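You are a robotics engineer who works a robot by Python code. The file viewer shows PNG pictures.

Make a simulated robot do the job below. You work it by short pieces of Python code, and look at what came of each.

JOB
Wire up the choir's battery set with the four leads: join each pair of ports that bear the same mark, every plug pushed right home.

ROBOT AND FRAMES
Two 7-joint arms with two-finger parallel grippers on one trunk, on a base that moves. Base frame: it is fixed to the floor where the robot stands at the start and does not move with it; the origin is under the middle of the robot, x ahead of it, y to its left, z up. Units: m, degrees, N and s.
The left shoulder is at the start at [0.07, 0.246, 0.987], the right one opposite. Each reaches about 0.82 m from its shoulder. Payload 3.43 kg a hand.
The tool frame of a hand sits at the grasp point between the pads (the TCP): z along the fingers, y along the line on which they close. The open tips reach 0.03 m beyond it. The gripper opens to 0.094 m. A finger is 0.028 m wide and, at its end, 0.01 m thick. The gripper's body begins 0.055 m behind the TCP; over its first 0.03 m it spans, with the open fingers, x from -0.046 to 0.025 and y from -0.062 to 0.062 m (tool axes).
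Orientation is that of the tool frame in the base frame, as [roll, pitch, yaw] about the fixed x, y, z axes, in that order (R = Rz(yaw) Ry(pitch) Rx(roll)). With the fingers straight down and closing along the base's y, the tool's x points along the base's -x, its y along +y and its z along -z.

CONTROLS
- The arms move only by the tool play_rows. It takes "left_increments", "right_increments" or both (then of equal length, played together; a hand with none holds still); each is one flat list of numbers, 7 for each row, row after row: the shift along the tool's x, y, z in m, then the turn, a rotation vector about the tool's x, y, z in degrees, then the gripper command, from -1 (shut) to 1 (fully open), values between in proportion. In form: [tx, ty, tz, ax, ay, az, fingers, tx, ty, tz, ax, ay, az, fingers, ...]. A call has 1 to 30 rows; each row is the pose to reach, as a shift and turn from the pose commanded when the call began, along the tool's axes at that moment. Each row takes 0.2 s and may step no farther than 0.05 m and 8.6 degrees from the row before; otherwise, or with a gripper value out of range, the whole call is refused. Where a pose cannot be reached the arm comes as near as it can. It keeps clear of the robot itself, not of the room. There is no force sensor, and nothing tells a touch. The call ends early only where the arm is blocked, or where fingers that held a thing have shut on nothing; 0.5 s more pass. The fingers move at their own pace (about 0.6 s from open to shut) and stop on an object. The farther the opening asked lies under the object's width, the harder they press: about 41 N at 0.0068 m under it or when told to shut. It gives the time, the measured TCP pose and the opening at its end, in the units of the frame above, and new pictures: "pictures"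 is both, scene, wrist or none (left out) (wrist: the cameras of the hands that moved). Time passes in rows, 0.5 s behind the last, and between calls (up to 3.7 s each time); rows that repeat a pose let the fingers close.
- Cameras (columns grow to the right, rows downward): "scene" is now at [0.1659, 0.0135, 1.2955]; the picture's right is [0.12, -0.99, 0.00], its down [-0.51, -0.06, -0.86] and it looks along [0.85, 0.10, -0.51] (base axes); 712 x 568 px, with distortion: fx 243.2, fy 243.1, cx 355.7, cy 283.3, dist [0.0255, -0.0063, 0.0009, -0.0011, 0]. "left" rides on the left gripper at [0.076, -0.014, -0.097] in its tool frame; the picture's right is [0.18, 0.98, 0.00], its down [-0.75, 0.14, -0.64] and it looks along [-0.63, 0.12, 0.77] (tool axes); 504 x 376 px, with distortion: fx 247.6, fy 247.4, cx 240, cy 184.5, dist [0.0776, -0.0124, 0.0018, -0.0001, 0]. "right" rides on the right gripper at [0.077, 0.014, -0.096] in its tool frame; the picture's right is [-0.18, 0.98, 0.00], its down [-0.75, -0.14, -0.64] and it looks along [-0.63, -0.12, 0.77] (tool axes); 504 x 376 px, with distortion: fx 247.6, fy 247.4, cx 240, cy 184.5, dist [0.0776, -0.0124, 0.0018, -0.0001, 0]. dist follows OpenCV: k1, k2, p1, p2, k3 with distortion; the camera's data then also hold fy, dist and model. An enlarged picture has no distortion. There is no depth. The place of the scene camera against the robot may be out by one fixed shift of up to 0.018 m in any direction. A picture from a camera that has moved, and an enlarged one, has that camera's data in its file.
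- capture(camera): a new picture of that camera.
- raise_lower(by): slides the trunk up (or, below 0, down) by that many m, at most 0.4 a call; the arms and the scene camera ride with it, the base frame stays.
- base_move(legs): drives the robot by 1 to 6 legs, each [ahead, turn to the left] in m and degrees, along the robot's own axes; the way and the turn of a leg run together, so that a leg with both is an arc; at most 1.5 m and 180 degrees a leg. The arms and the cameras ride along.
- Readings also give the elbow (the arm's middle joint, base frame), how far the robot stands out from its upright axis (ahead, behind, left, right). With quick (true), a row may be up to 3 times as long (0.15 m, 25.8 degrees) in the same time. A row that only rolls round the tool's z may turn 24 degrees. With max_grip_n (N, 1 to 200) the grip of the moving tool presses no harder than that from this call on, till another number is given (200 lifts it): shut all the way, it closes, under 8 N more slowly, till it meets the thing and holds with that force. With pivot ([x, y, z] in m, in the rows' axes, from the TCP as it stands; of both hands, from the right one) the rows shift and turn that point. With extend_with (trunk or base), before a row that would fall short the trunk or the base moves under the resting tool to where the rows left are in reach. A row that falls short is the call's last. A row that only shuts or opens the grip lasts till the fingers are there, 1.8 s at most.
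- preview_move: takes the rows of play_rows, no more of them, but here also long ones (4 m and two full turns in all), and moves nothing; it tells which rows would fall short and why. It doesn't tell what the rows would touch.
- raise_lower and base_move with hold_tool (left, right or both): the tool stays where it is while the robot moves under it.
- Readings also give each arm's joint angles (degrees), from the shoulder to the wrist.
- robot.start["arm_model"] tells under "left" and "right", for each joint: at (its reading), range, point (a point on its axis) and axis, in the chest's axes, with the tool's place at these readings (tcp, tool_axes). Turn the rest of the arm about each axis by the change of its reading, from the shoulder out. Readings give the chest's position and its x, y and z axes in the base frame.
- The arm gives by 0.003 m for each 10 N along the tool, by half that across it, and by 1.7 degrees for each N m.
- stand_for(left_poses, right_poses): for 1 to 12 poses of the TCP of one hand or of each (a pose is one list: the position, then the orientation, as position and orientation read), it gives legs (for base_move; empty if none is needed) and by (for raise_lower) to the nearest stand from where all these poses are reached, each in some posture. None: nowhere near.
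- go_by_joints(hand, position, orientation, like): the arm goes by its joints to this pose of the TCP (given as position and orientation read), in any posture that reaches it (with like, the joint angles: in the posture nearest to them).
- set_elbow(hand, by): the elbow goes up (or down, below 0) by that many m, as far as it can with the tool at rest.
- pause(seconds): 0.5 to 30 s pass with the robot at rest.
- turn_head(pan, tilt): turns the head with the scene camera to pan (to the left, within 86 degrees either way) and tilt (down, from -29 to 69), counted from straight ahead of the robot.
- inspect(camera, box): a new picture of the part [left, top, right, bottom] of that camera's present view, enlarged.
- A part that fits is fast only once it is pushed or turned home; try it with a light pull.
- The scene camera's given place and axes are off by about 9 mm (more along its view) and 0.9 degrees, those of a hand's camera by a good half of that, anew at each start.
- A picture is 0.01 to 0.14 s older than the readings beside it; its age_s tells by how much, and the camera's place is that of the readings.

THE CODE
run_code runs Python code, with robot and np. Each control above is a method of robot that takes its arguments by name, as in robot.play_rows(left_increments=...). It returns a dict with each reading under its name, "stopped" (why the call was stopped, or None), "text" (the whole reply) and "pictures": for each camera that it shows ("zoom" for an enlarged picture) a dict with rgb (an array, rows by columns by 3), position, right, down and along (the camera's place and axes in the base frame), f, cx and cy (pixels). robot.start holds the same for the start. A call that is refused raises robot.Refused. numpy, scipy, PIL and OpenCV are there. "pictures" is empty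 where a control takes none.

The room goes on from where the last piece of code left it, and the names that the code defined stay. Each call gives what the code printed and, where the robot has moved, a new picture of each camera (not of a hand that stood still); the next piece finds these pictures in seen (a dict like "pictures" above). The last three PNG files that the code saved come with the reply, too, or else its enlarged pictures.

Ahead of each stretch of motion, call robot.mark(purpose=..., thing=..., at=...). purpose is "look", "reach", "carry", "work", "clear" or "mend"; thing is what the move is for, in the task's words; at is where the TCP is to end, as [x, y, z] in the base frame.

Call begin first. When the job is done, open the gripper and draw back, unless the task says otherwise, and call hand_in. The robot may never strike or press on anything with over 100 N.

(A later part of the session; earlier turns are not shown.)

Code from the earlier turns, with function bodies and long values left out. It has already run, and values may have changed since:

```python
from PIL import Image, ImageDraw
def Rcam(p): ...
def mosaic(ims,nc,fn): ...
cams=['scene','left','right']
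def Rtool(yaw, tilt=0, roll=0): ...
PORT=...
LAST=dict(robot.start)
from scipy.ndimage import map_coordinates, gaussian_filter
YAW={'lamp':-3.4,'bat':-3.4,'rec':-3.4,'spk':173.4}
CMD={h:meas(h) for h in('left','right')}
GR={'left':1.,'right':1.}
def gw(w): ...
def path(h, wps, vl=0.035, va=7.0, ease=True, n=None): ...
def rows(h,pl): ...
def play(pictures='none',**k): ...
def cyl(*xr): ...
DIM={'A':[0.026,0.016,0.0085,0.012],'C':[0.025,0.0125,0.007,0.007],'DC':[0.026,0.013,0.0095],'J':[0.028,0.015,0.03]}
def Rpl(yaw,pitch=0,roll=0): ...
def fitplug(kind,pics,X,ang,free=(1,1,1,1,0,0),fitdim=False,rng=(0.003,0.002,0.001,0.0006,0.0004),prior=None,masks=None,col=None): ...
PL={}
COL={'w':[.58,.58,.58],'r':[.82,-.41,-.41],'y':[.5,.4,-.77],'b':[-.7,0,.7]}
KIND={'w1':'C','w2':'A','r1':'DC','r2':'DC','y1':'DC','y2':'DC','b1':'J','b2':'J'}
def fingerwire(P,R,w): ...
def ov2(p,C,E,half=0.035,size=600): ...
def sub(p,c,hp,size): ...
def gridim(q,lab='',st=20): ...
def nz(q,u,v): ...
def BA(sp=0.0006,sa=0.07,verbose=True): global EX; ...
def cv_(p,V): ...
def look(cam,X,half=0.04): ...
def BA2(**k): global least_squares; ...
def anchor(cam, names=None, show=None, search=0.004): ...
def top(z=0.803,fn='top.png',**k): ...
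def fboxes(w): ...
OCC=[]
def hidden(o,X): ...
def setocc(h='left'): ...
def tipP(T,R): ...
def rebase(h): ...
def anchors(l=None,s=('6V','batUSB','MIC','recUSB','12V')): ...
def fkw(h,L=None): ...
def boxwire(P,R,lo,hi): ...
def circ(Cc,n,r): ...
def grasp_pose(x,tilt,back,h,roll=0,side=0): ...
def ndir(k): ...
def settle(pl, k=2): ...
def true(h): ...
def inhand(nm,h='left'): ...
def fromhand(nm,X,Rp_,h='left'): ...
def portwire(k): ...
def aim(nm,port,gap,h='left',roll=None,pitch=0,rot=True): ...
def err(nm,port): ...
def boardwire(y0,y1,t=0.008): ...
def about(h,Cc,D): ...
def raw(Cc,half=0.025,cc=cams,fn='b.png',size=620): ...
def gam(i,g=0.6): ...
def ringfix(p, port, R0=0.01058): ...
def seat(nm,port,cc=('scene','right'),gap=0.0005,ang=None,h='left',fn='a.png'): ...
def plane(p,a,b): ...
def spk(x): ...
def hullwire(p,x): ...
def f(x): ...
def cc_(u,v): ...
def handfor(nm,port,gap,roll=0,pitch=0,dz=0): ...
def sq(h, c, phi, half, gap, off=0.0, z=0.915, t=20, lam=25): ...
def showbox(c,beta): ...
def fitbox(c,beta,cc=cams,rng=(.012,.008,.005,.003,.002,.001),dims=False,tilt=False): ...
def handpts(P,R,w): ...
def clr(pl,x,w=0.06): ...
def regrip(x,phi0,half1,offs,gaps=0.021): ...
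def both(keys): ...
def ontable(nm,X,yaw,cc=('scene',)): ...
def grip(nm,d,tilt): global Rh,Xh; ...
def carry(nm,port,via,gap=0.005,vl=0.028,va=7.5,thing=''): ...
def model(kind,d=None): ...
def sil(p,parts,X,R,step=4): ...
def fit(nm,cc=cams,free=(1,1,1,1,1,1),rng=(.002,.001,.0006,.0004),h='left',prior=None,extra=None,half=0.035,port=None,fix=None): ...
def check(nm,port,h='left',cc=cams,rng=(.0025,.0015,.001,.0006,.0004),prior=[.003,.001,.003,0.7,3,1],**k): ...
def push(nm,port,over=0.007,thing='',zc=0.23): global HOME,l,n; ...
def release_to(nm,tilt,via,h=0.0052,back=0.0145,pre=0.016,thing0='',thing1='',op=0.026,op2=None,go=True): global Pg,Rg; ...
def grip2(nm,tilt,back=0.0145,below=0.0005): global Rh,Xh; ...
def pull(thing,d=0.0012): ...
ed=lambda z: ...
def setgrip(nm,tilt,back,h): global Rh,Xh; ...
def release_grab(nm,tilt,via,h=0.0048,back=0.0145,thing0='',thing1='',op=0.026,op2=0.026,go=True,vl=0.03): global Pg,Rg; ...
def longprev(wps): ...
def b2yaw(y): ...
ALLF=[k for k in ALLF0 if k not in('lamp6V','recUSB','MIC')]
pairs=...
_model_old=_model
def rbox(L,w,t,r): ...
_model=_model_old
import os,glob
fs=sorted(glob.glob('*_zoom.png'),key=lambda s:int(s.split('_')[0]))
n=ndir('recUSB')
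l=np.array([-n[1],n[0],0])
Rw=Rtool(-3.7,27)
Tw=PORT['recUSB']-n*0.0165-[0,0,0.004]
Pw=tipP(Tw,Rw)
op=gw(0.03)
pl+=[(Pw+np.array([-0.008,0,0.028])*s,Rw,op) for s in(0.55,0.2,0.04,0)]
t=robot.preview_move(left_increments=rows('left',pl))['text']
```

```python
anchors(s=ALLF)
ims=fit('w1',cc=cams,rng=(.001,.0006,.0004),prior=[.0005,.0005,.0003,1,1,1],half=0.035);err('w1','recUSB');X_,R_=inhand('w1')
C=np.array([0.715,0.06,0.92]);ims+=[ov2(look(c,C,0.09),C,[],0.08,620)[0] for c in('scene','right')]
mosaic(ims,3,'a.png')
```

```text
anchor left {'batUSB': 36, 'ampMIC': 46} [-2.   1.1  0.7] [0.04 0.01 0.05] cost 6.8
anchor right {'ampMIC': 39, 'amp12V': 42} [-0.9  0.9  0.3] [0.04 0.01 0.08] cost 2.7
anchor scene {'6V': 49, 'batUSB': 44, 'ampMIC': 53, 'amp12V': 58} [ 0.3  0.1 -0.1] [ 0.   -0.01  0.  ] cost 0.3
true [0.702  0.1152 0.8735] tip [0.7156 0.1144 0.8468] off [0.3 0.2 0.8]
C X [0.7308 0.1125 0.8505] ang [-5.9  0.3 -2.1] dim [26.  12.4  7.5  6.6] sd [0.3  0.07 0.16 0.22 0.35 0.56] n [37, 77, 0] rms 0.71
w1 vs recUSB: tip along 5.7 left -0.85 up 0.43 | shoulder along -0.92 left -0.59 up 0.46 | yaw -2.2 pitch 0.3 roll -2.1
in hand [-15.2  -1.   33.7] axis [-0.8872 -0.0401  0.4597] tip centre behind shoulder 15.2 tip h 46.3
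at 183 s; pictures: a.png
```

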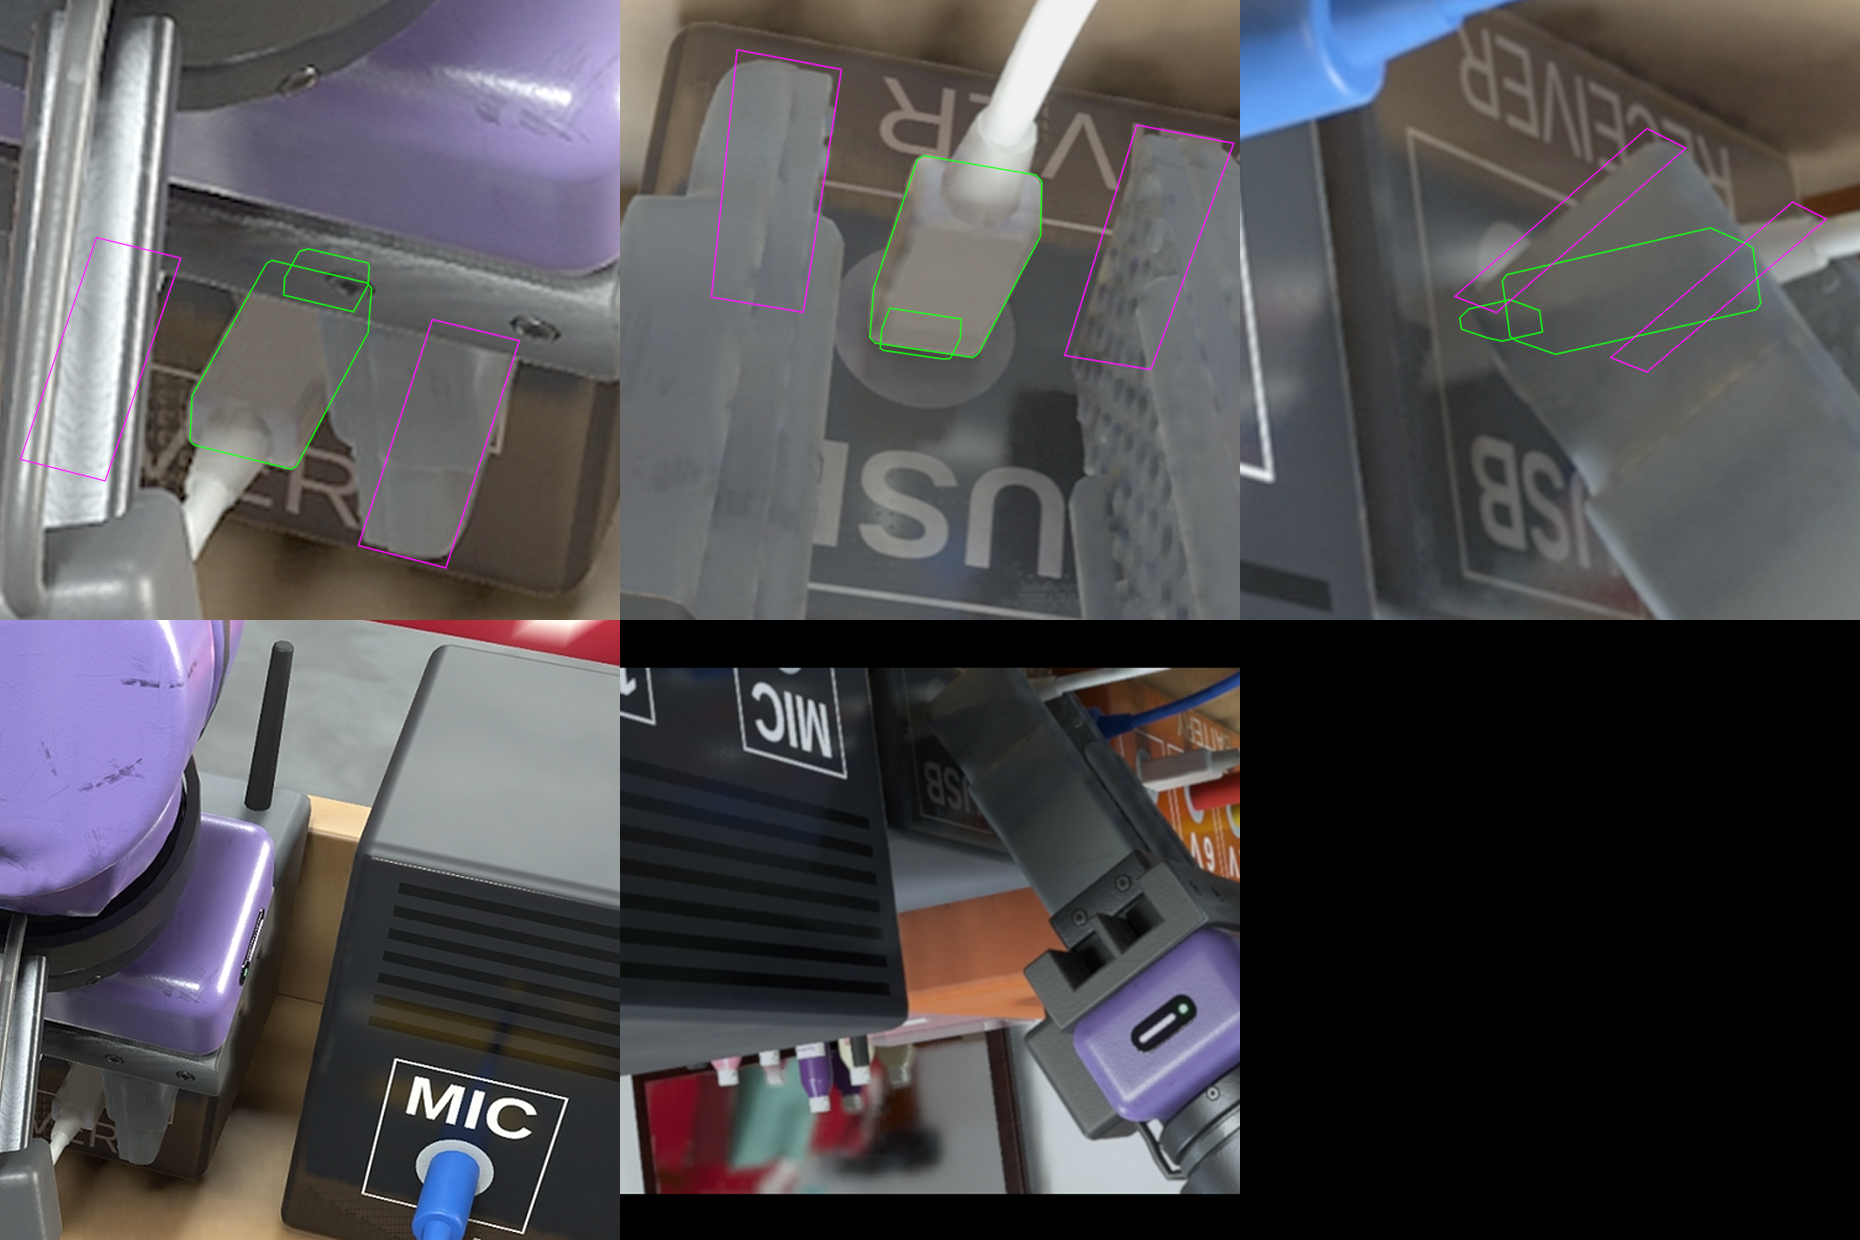

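```python
HOME=Pw-l*0.0008-[0,0,0.0005]
robot.mark(purpose='work',thing='press the white plug home in the receiver USB port',at=HOME.tolist())
r=play(left=[(HOME,Rw,gw(0.02)),(HOME,Rw,-1)])
```

```text
left at [0.7027 0.1151 0.8726] off mm [1.1 0.9 0.4] deg [0.18 0.09 0.09] w 0.0115 q [102.2, 38.0, 84.3, 99.9, -76.5, -91.2, 87.8] elb [0.4299, 0.4001, 1.0327] chest [0.1191, 0.0003, 0.986] t 184.3
["left joints allow a turn about the tool's z of: [260.0, -90.0]"]
at 184 s; pictures: scene, left
```

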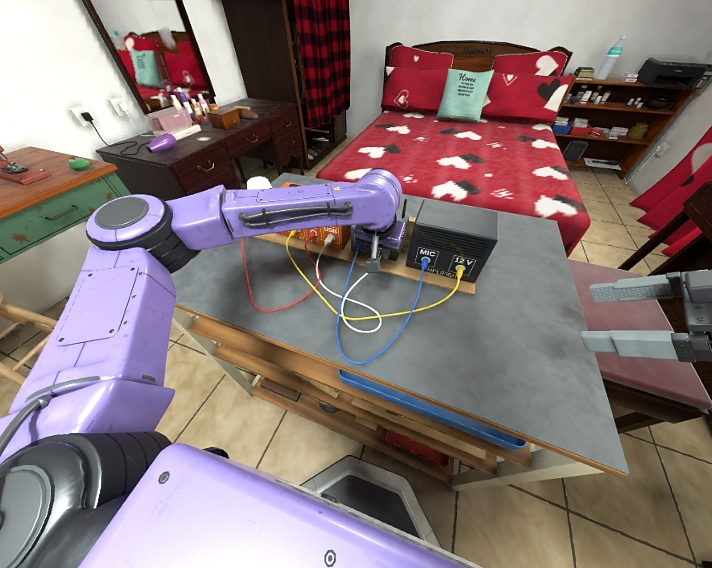

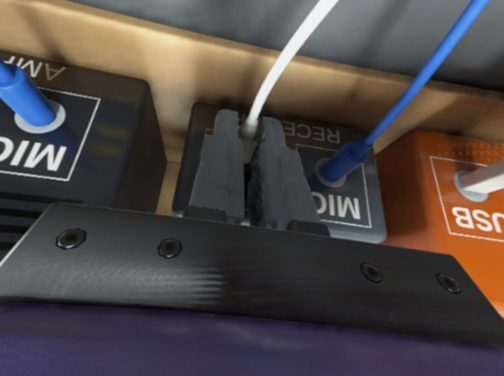

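```python
def snapw():
    return [robot.inspect(camera='left',box=[200,100,300,175])['pictures']['zoom']['rgb'],robot.inspect(camera='left',box=[208,135,292,198])['pictures']['zoom']['rgb'],np.array(ov2(look('right',PORT['recUSB']-n*0.012,0.03),PORT['recUSB']-n*0.012,[],0.022,620)[0])]
anchors(s=ALLF);S0=snapw()
if abs(LAST['left_width']-0.0115)<0.002:
    r=play(left=[(HOME+n*d-[0,0,0.23*d],Rw,-1) for d in (0.002,0.0045,0.0068,0.008)])
```

```text
anchor left {'ampMIC': 46} [ 0.   0.7 -0.8] [0.02 0.02 0.01] cost 1.4
anchor right {'ampMIC': 39, 'amp12V': 42} [-0.9  0.9  0.3] [0.04 0.01 0.08] cost 2.7
anchor scene {'6V': 50, 'batUSB': 43, 'ampMIC': 53, 'amp12V': 59} [ 0.2  0.1 -0.1] [ 0.   -0.01  0.  ] cost 0.2
true [0.7028 0.113  0.8713] tip [0.7164 0.1123 0.8446] off [ 1.2 -1.1 -0.9]
left at [0.7023 0.1129 0.8724] off mm [-7.3 -0.7  2. ] deg [0.31 0.58 0.13] w 0.0115 q [102.2, 37.2, 84.1, 98.5, -75.7, -91.3, 87.2] elb [0.4327, 0.3949, 1.0365] chest [0.1165, -0.0003, 0.9868] t 185.4
["left joints allow a turn about the tool's z of: [260.0, -90.0]"]
at 185 s; pictures: scene, 2525_zoom.png, 2526_zoom.png, 2528_zoom.png
```

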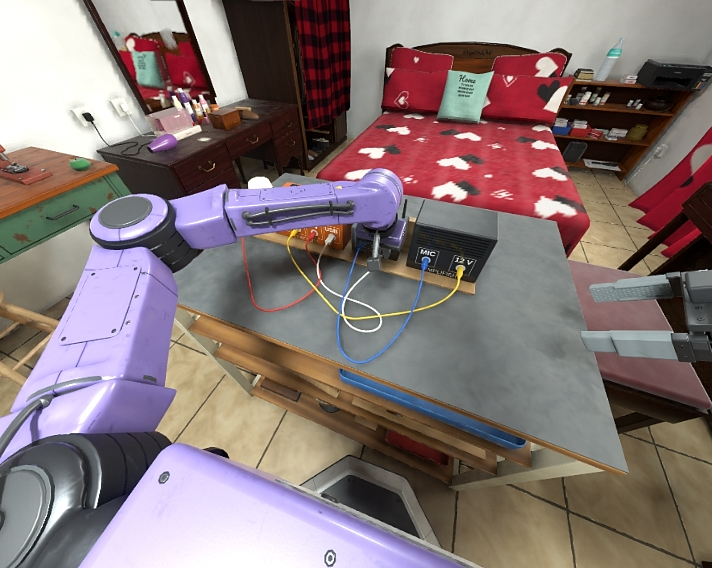

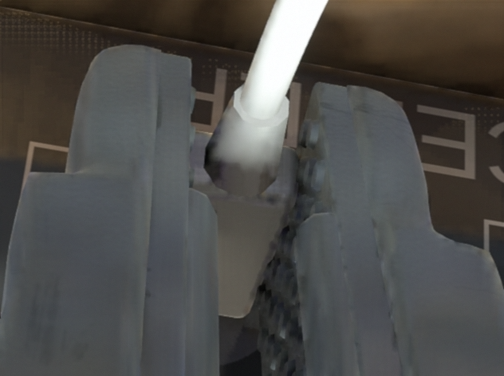

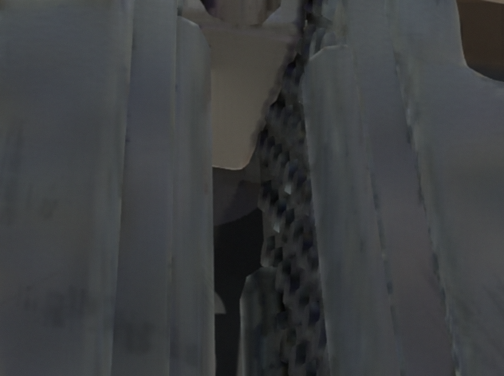

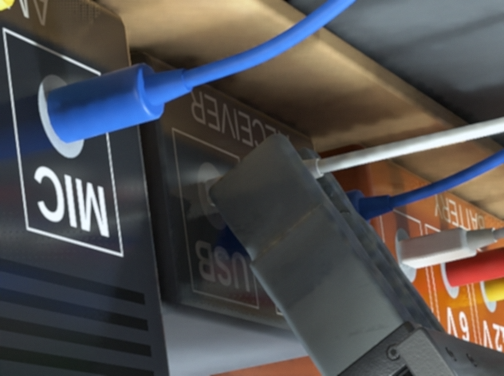

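```python
anchors(s=ALLF);S1=snapw()
def showS(*SS):
    mosaic([gam(Image.fromarray(a).resize((620,620 if a.shape[0]==a.shape[1] else 463)).crop((0,0,620,620)),.6) for S in SS for a in S],3,'a.png')
showS(S0,S1)
```

```text
anchor left {'MIC': 40, 'ampMIC': 46} [-2.2  1.1 -0.1] [-0.    0.03  0.04] cost 7.6
anchor right {'solar': 37, 'ampMIC': 39, 'amp12V': 42} [-0.   0.3  0.3] [ 0.03 -0.01 -0.02] cost 0.4
anchor scene {'6V': 49, 'batUSB': 40, 'ampMIC': 53, 'amp12V': 59} [ 0.2  0.1 -0.1] [ 0. -0.  0.] cost 0.3
true [0.702  0.1145 0.8724] tip [0.7153 0.1138 0.8455] off [-7.6  0.9  2. ]
at 185 s; pictures: a.png
```

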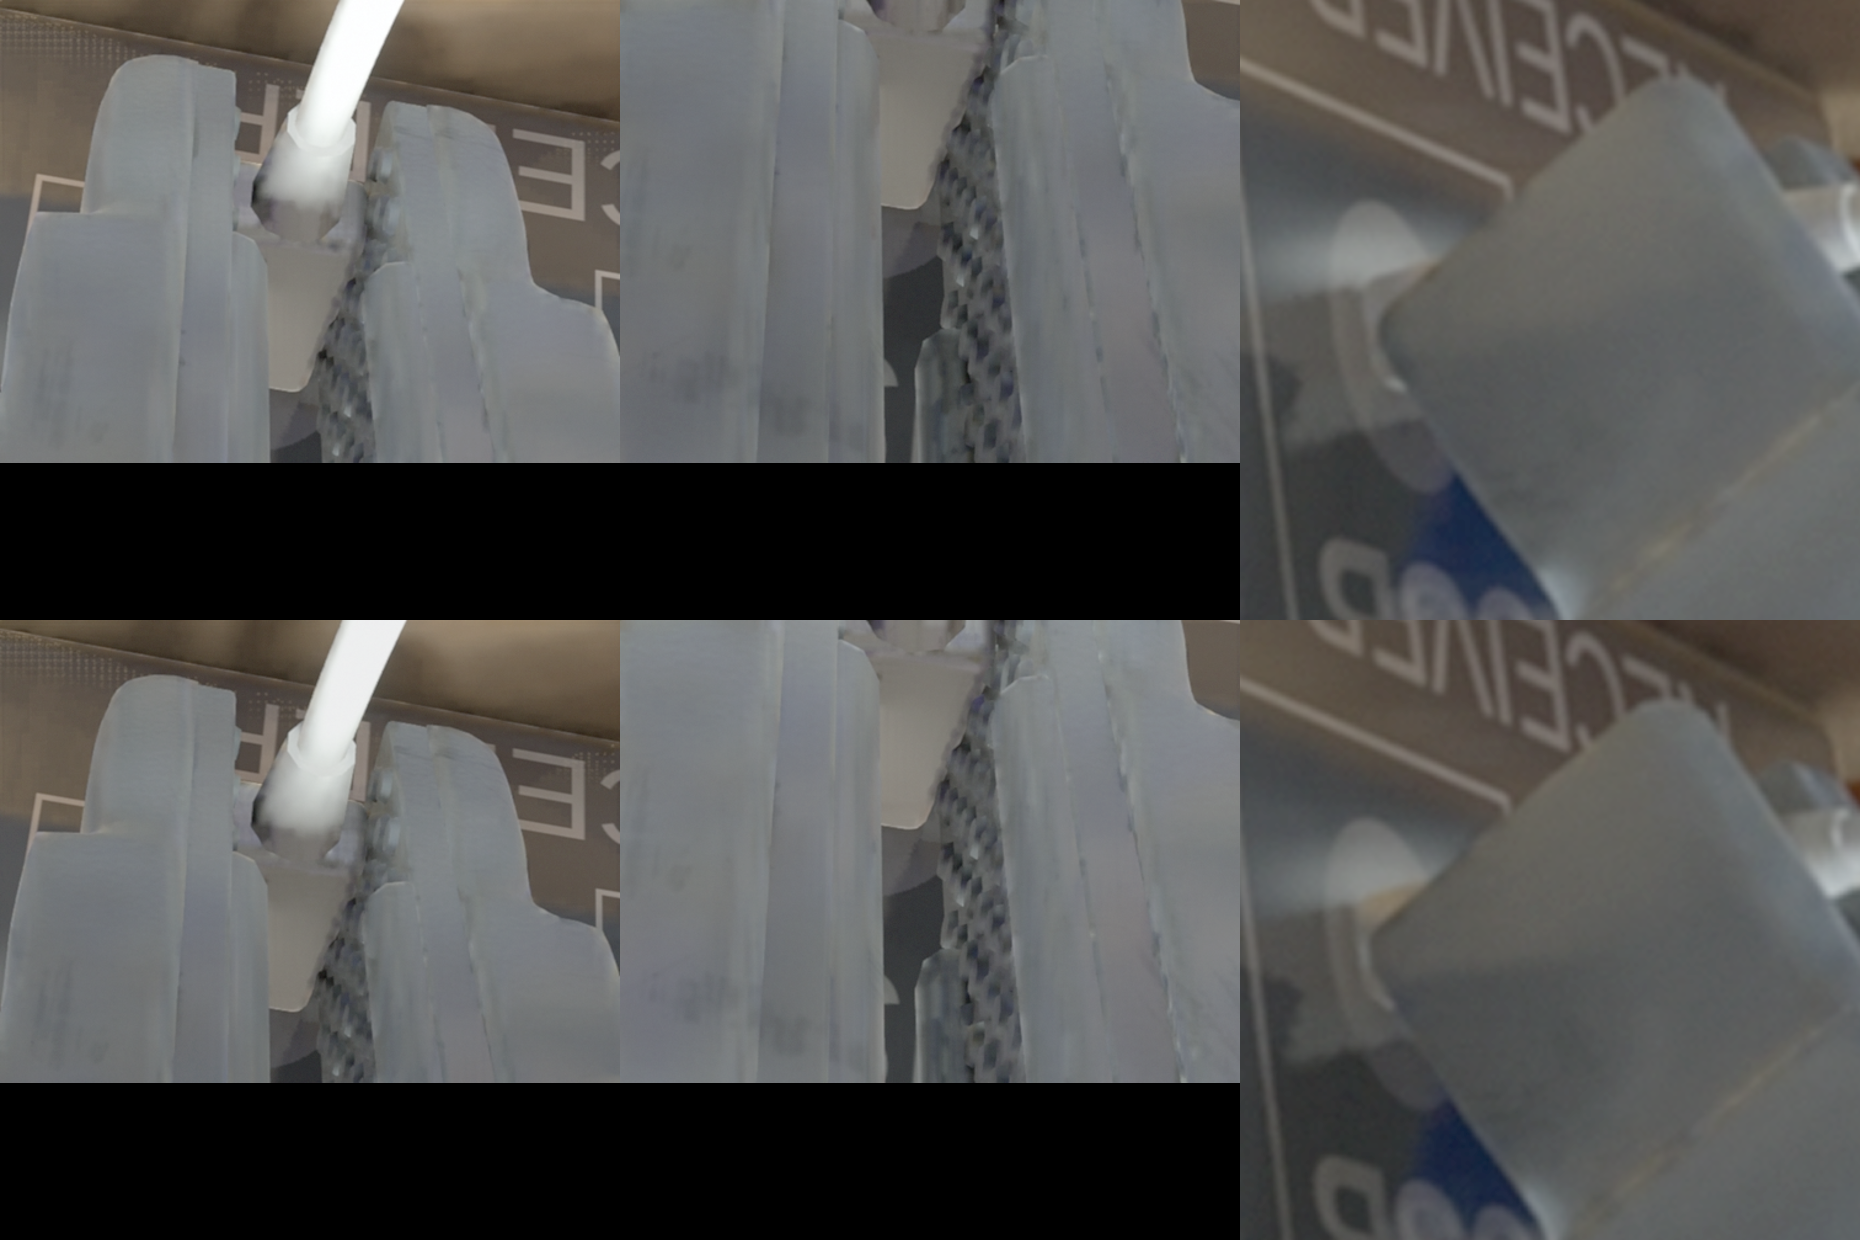

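```python
HOME=HOME+n*0.0004
r=pull('white plug in the receiver USB port',0.0012)
```

```text
left at [0.7    0.1139 0.8719] off mm [-0.8 -0.3 -0.3] deg [ 0.27 -0.02  0.14] w 0.0115 q [102.8, 38.0, 83.7, 100.3, -76.5, -91.0, 88.2] elb [0.4308, 0.3989, 1.0362] chest [0.1189, 0.0, 0.9861] t 187.0
["left joints allow a turn about the tool's z of: [260.0, -160.0]"]
at 187 s; pictures: scene
```

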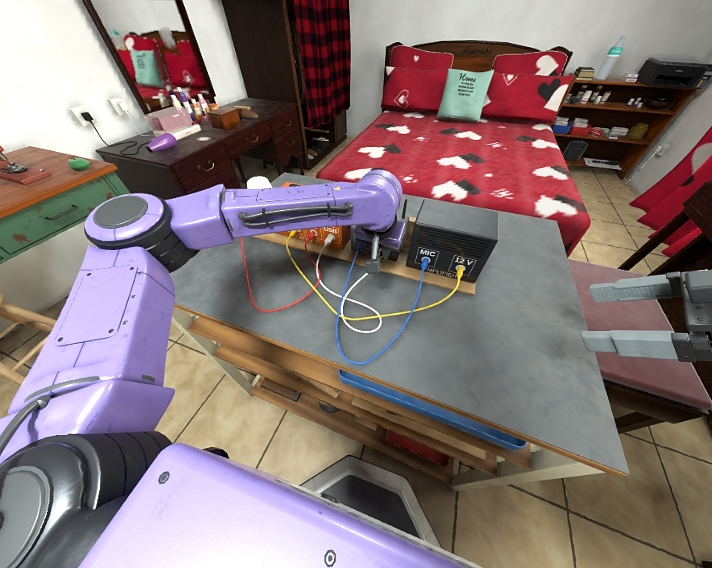

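```python
anchors(s=ALLF);S2=snapw();showS(S1,S2)
def edges(S):
    g=gaussian_filter(S[1].astype(float).mean(2),1.0)[:,219:231].mean(1);d=-np.gradient(g)
    out=[]
    for a,b in((158,180),(210,235)):
        w=np.clip(d[a:b]-0.4*d[a:b].max(),0,None);out.append((w*np.arange(a,b)).sum()/w.sum())
    return np.round(out,2),round(out[1]-out[0],2)
print([edges(S) for S in(S0,S1,S2)])
```

```text
anchor left {'ampMIC': 46} [-0.1  0.3 -0.4] [0.01 0.01 0.  ] cost 0.3
anchor right {'ampMIC': 39, 'amp12V': 42} [-0.5  0.2 -0.5] [-0.02  0.03  0.03] cost 1.0
anchor scene {'6V': 49, 'batUSB': 43, 'ampMIC': 53, 'amp12V': 59} [ 0.3  0.1 -0.2] [ 0.01 -0.01 -0.  ] cost 0.4
true [0.7014 0.113  0.8713] tip [0.715  0.1122 0.8446] off [ 0.6 -1.2 -0.9]
[(array([168.45, 222.74]), np.float64(54.29)), (array([168.5 , 221.22]), np.float64(52.72)), (array([168.41, 221.99]), np.float64(53.58))]
at 187 s; pictures: a.png
```

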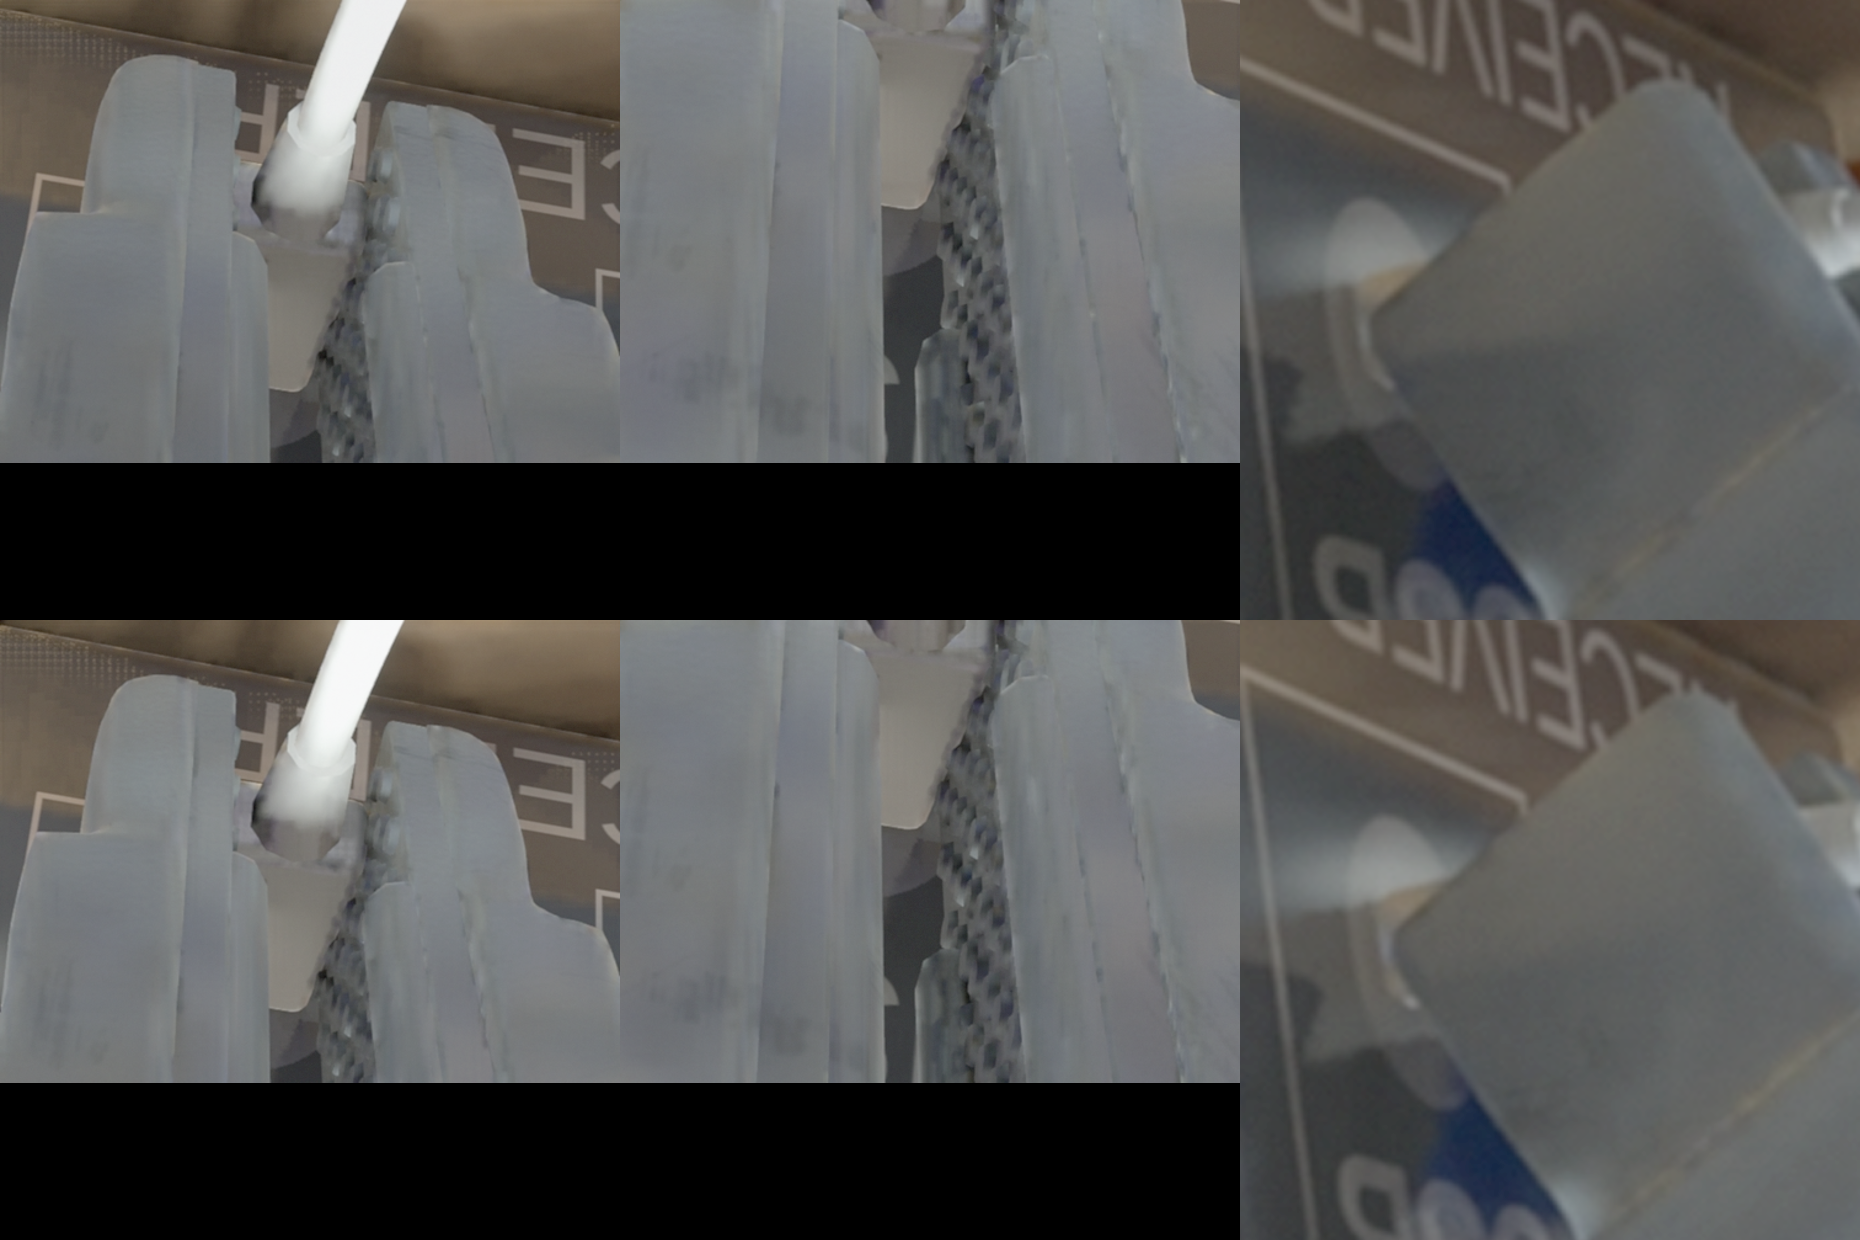

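```python
P0,R0=CMD['left'];op=gw(0.028);_g=GR['left'];GR['left']=op
PE=np.array([0.55,0.42,1.0])
pl=path('left',[(P0+[-0.012,0,0.028],R0,op),(np.array([0.655,0.15,0.95]),R0,gw(0.05)),(PE,Rtool(-10,22),1.0)],vl=0.035)
GR['left']=_g
t=robot.preview_move(left_increments=rows('left',pl))['text'];print(len(pl),t)
if t.startswith('every row'):
    robot.mark(purpose='clear',thing='white plug in the receiver USB port',at=PE.tolist())
    play(left=[(P0,R0,op)])
    r=play(left=pl)
```

```text
13 every row is in reach
left at [0.7003 0.1137 0.8717] off mm [-0.5 -0.5 -0.5] deg [ 0.27 -0.02  0.14] w 0.0279 q [102.7, 37.9, 83.7, 100.1, -76.5, -90.9, 88.1] elb [0.4323, 0.3994, 1.039] chest [0.1186, -0.0001, 0.9861] t 188.4
["left joints allow a turn about the tool's z of: [260.0, -160.0]"]
left at [0.549  0.4226 0.9995] off mm [-1.   2.6 -0.5] deg [ 0.06 -0.21  0.04] w 0.0917 q [122.3, 91.2, 91.0, 113.5, -39.6, -123.0, 56.9] elb [0.2145, 0.5369, 0.9996] chest [0.1185, -0.0012, 0.9877] t 191.4
["left joints allow a turn about the tool's z of: [230.0, -110.0]"]
at 191 s; pictures: scene, left
```

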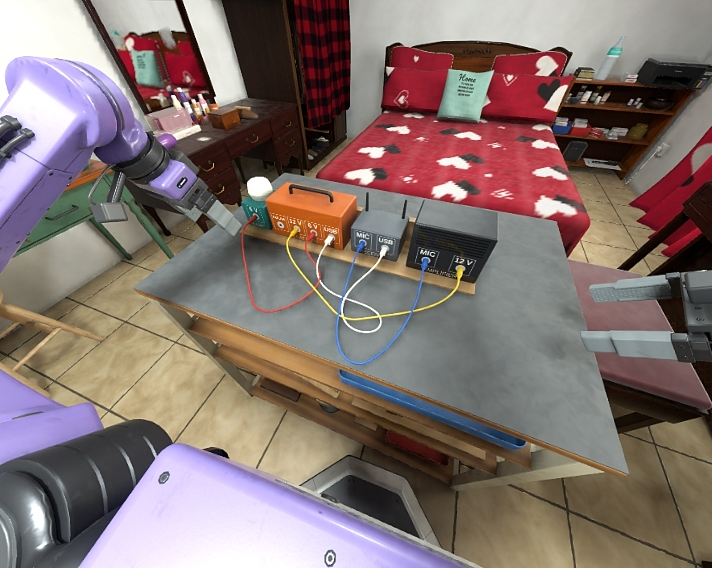

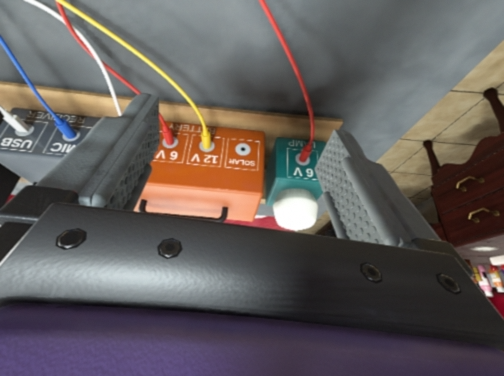

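```python
anchors(s=ALLF);OCC[:]=[]
import io,contextlib
def ringpos(p,cc):
    # triangulate the ring centre
    X=np.array(PORT[p])
    for it in range(3):
        A=np.zeros((3,3));b=np.zeros(3)
        for c in cc:
            q0=look(c,X,0.04)
            with contextlib.redirect_stdout(io.StringIO()): q=ringfix(q0,p)
            d=Rcam(q0)@(Rcam(q).T@(X-q['position']));d/=np.linalg.norm(d);M=np.eye(3)-np.outer(d,d);A+=M;b+=M@q['position']
        X=np.linalg.solve(A,b);PORT[p]=X
    print(p,X)
PORT['recUSB']=PORT['recUSB']-n*0.001;PORT['MIC']=PORT['MIC']-n*0.001
ringpos('recUSB',('scene','right'));ringpos('MIC',('scene','right'))
dd=PORT['MIC']-PORT['recUSB'];YAW['rec']=-np.degrees(np.arctan2(dd[0],dd[1]));print(YAW)
ims=[]
for nm,p in pairs:
    with contextlib.redirect_stdout(io.StringIO()): seat(nm,p,cc=('scene','right') if p not in('lamp6V','12V','6V') else ('scene','left'),fn=None,gap=0.0)
    err(nm,p)
    C=np.array(PORT[p])+[0,0,0.004]
    ims.append(gam(ov2(look('scene',C,0.04),C,[],0.03,620)[0],.8))
mosaic([i.resize((465,465)) for i in ims],4,'a.png')
C=np.array([0.72,0.17,0.85]);mosaic([ov2(look('right',C,0.1),C,[],0.09,900)[0]],1,'b.png')
top(z=0.84,x0=0.38,x1=0.9,y0=-0.2,y1=0.62)
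```

```text
anchor left {'lamp6V': 55, 'solar': 72, '12V': 54, '6V': 51, 'recUSB': 46, 'MIC': 45} [ 0.2 -0.3  0.4] [-0.11 -0.03  0.09] cost 5.9
anchor right {'lamp6V': 40, 'recUSB': 42, 'MIC': 40, 'ampMIC': 39, 'amp12V': 42} [-0.4  0.7 -0.5] [-0.01  0.03 -0.03] cost 6.7
anchor scene {'solar': 72, '12V': 52, '6V': 49, 'batUSB': 47, 'ampMIC': 53, 'amp12V': 59} [ 0.2  0.2 -0.1] [-0.01 -0.    0.02] cost 0.4
true [0.5491 0.4219 0.9984] tip [0.5604 0.4199 0.9706] off [-0.9  1.9 -1.6]
recUSB [0.7303 0.1122 0.8501]
MIC [0.7343 0.172  0.8499]
{'lamp': -3.4, 'bat': -3.4, 'rec': np.float64(-3.789259659269206), 'spk': 173.4, 'amp': -3.5}
r2 vs lamp6V: tip along 9.1 left 0.01 up 0.08 | shoulder along 0.28 left -0.07 up 0.05 | yaw 0.5 pitch -0.2 roll 0.2
y2 vs 12V: tip along 9.3 left 0.21 up -0.14 | shoulder along 0.54 left 0.10 up -0.08 | yaw 0.7 pitch 0.4 roll -0.1
r1 vs 6V: tip along 9.3 left 0.13 up 0.00 | shoulder along 0.45 left 0.05 up 0.04 | yaw 0.5 pitch 0.3 roll 0.3
w2 vs batUSB: tip along 8.9 left 0.40 up -0.20 | shoulder along 0.19 left 0.20 up -0.15 | yaw 1.3 pitch 0.3 roll 2.0
b2 vs MIC: tip along 30.2 left -0.10 up 0.19 | shoulder along 0.16 left 0.13 up 0.05 | yaw -0.4 pitch -0.3 roll 0.0
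w1 vs recUSB: tip along 6.5 left -0.13 up 0.10 | shoulder along -0.09 left -0.13 up 0.07 | yaw 0.0 pitch -0.2 roll -0.5
b1 vs ampMIC: tip along 30.3 left 0.29 up 0.16 | shoulder along 0.29 left 0.07 up -0.04 | yaw 0.4 pitch -0.4 roll -0.1
y1 vs amp12V: tip along 9.1 left -0.05 up 0.10 | shoulder along 0.26 left 0.02 up 0.16 | yaw -0.5 pitch 0.4 roll 0.0
at 191 s; pictures: a.png, b.png, top.png
```

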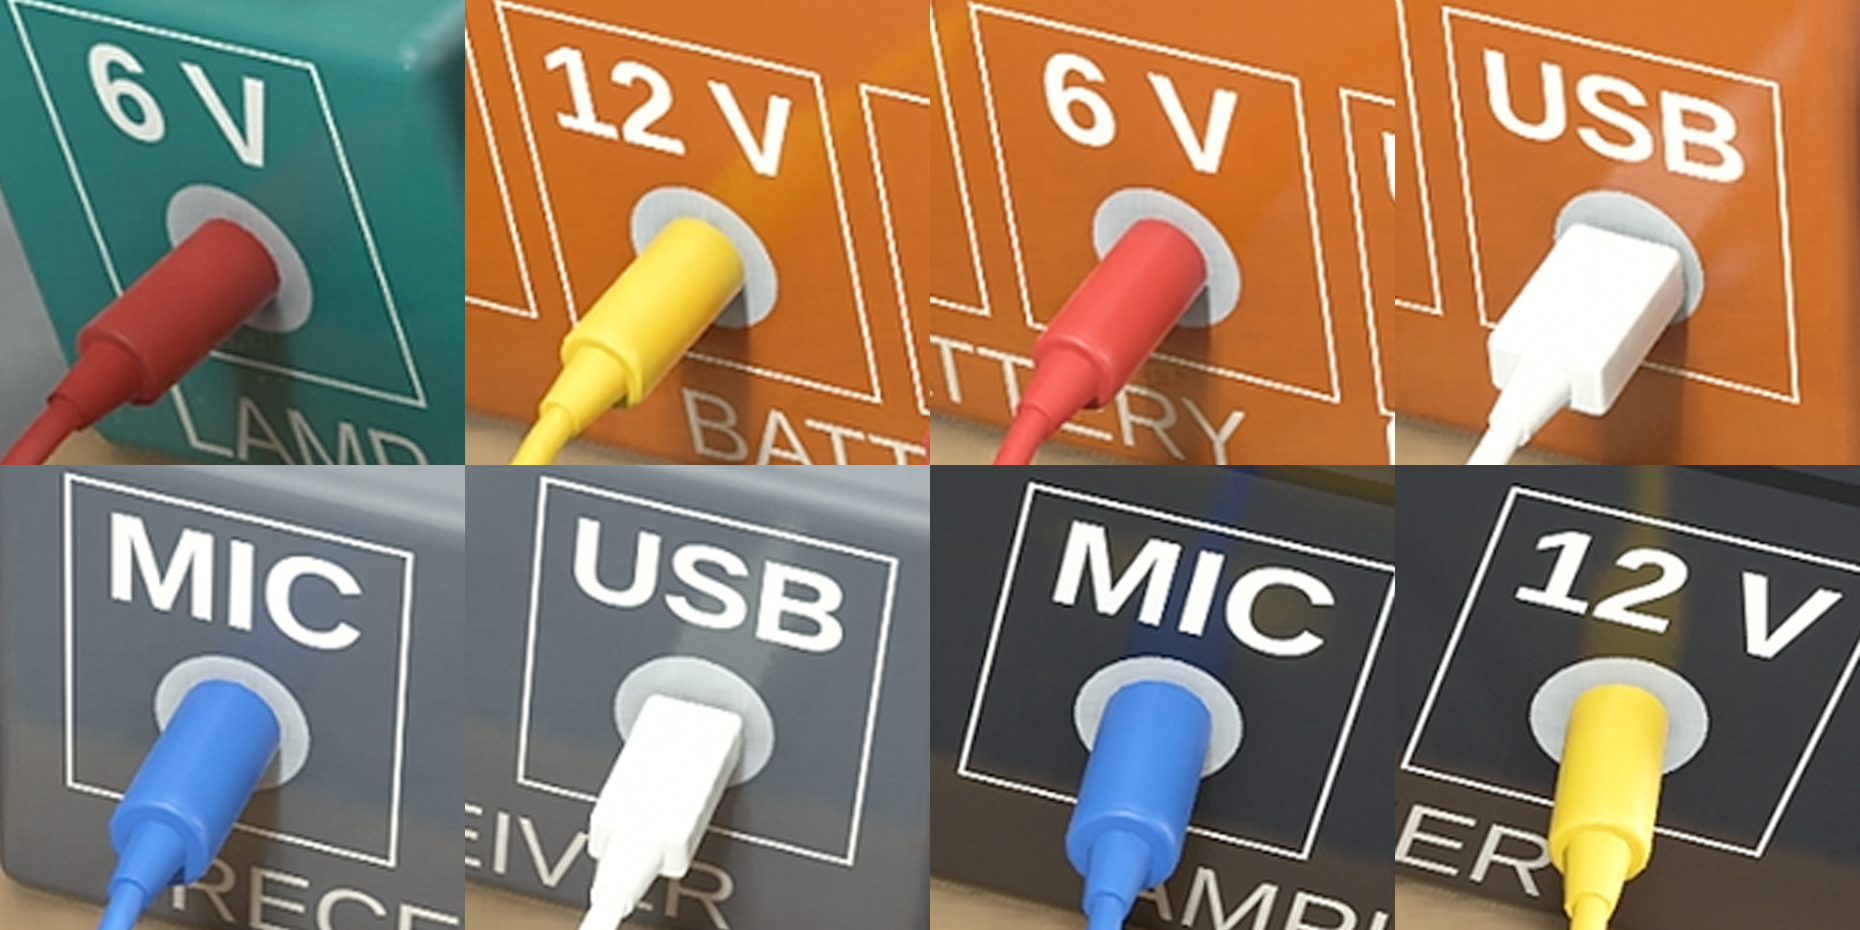

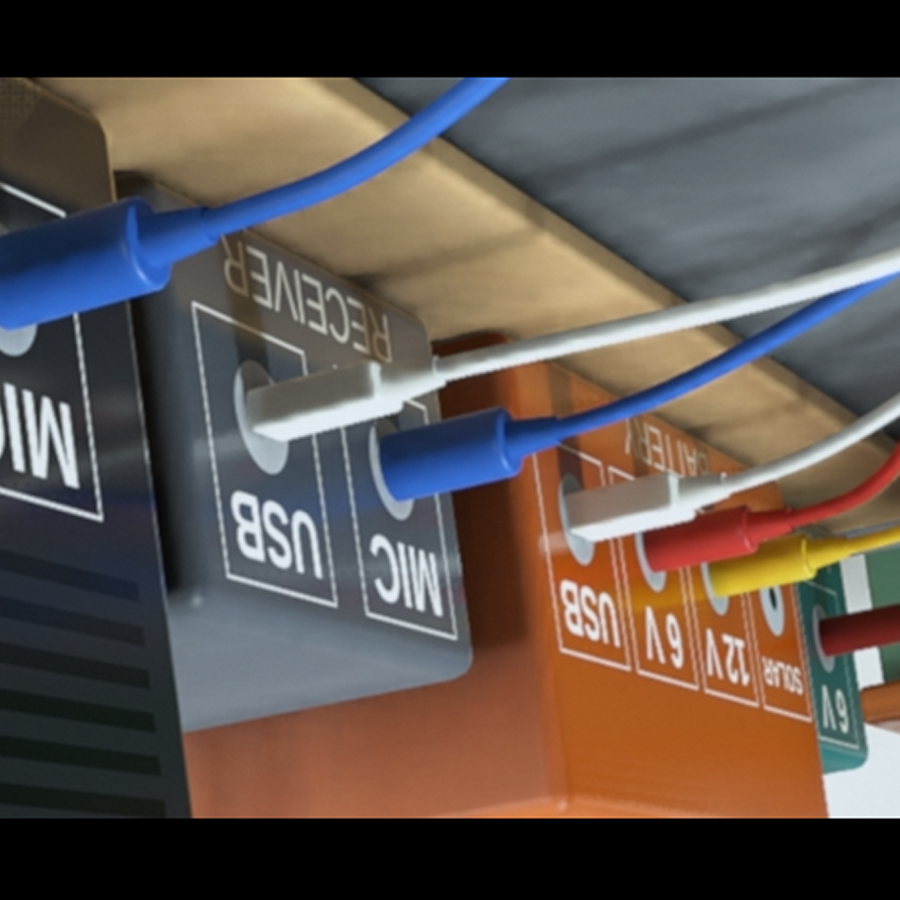

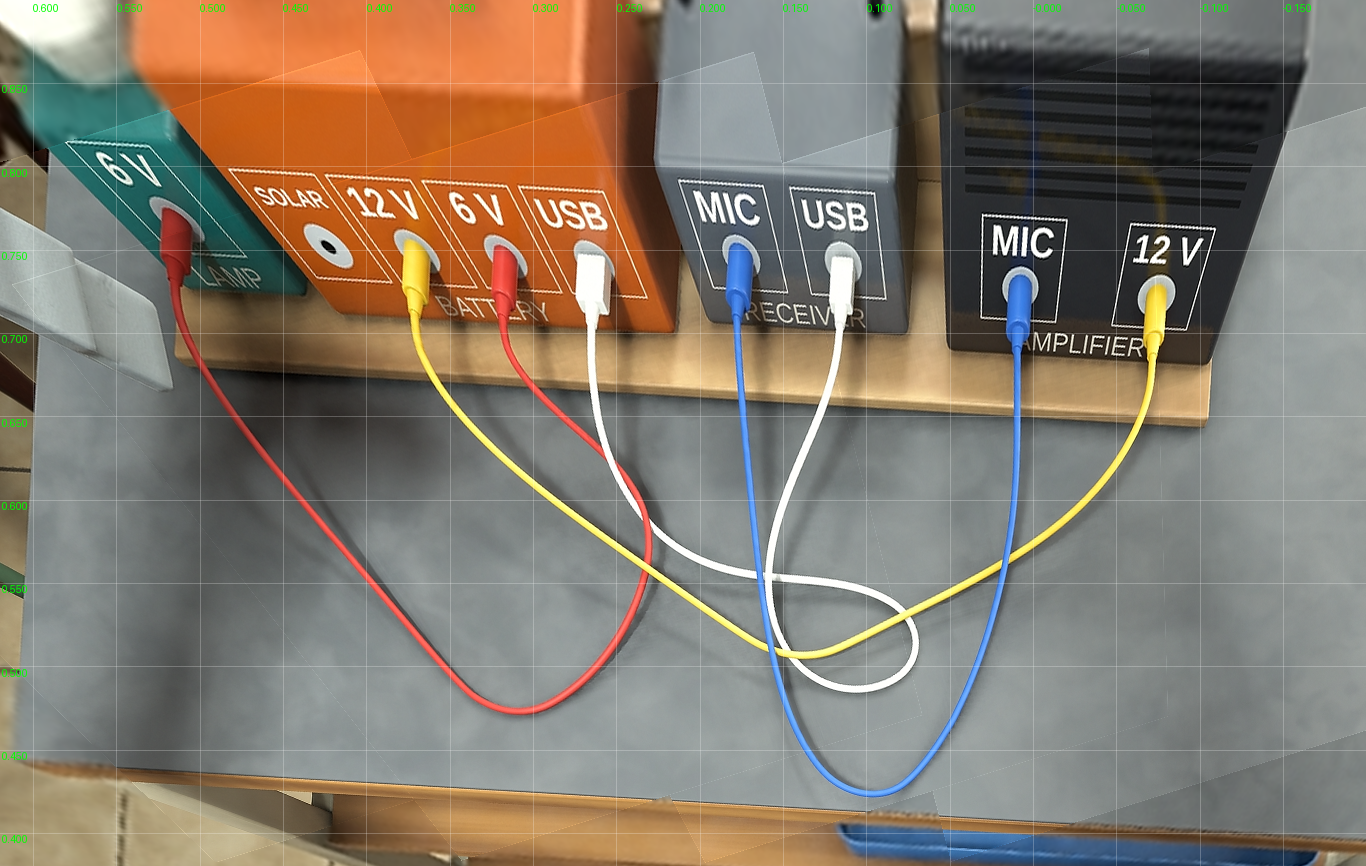

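Request:
hand_in()

```text
Handed in.
```

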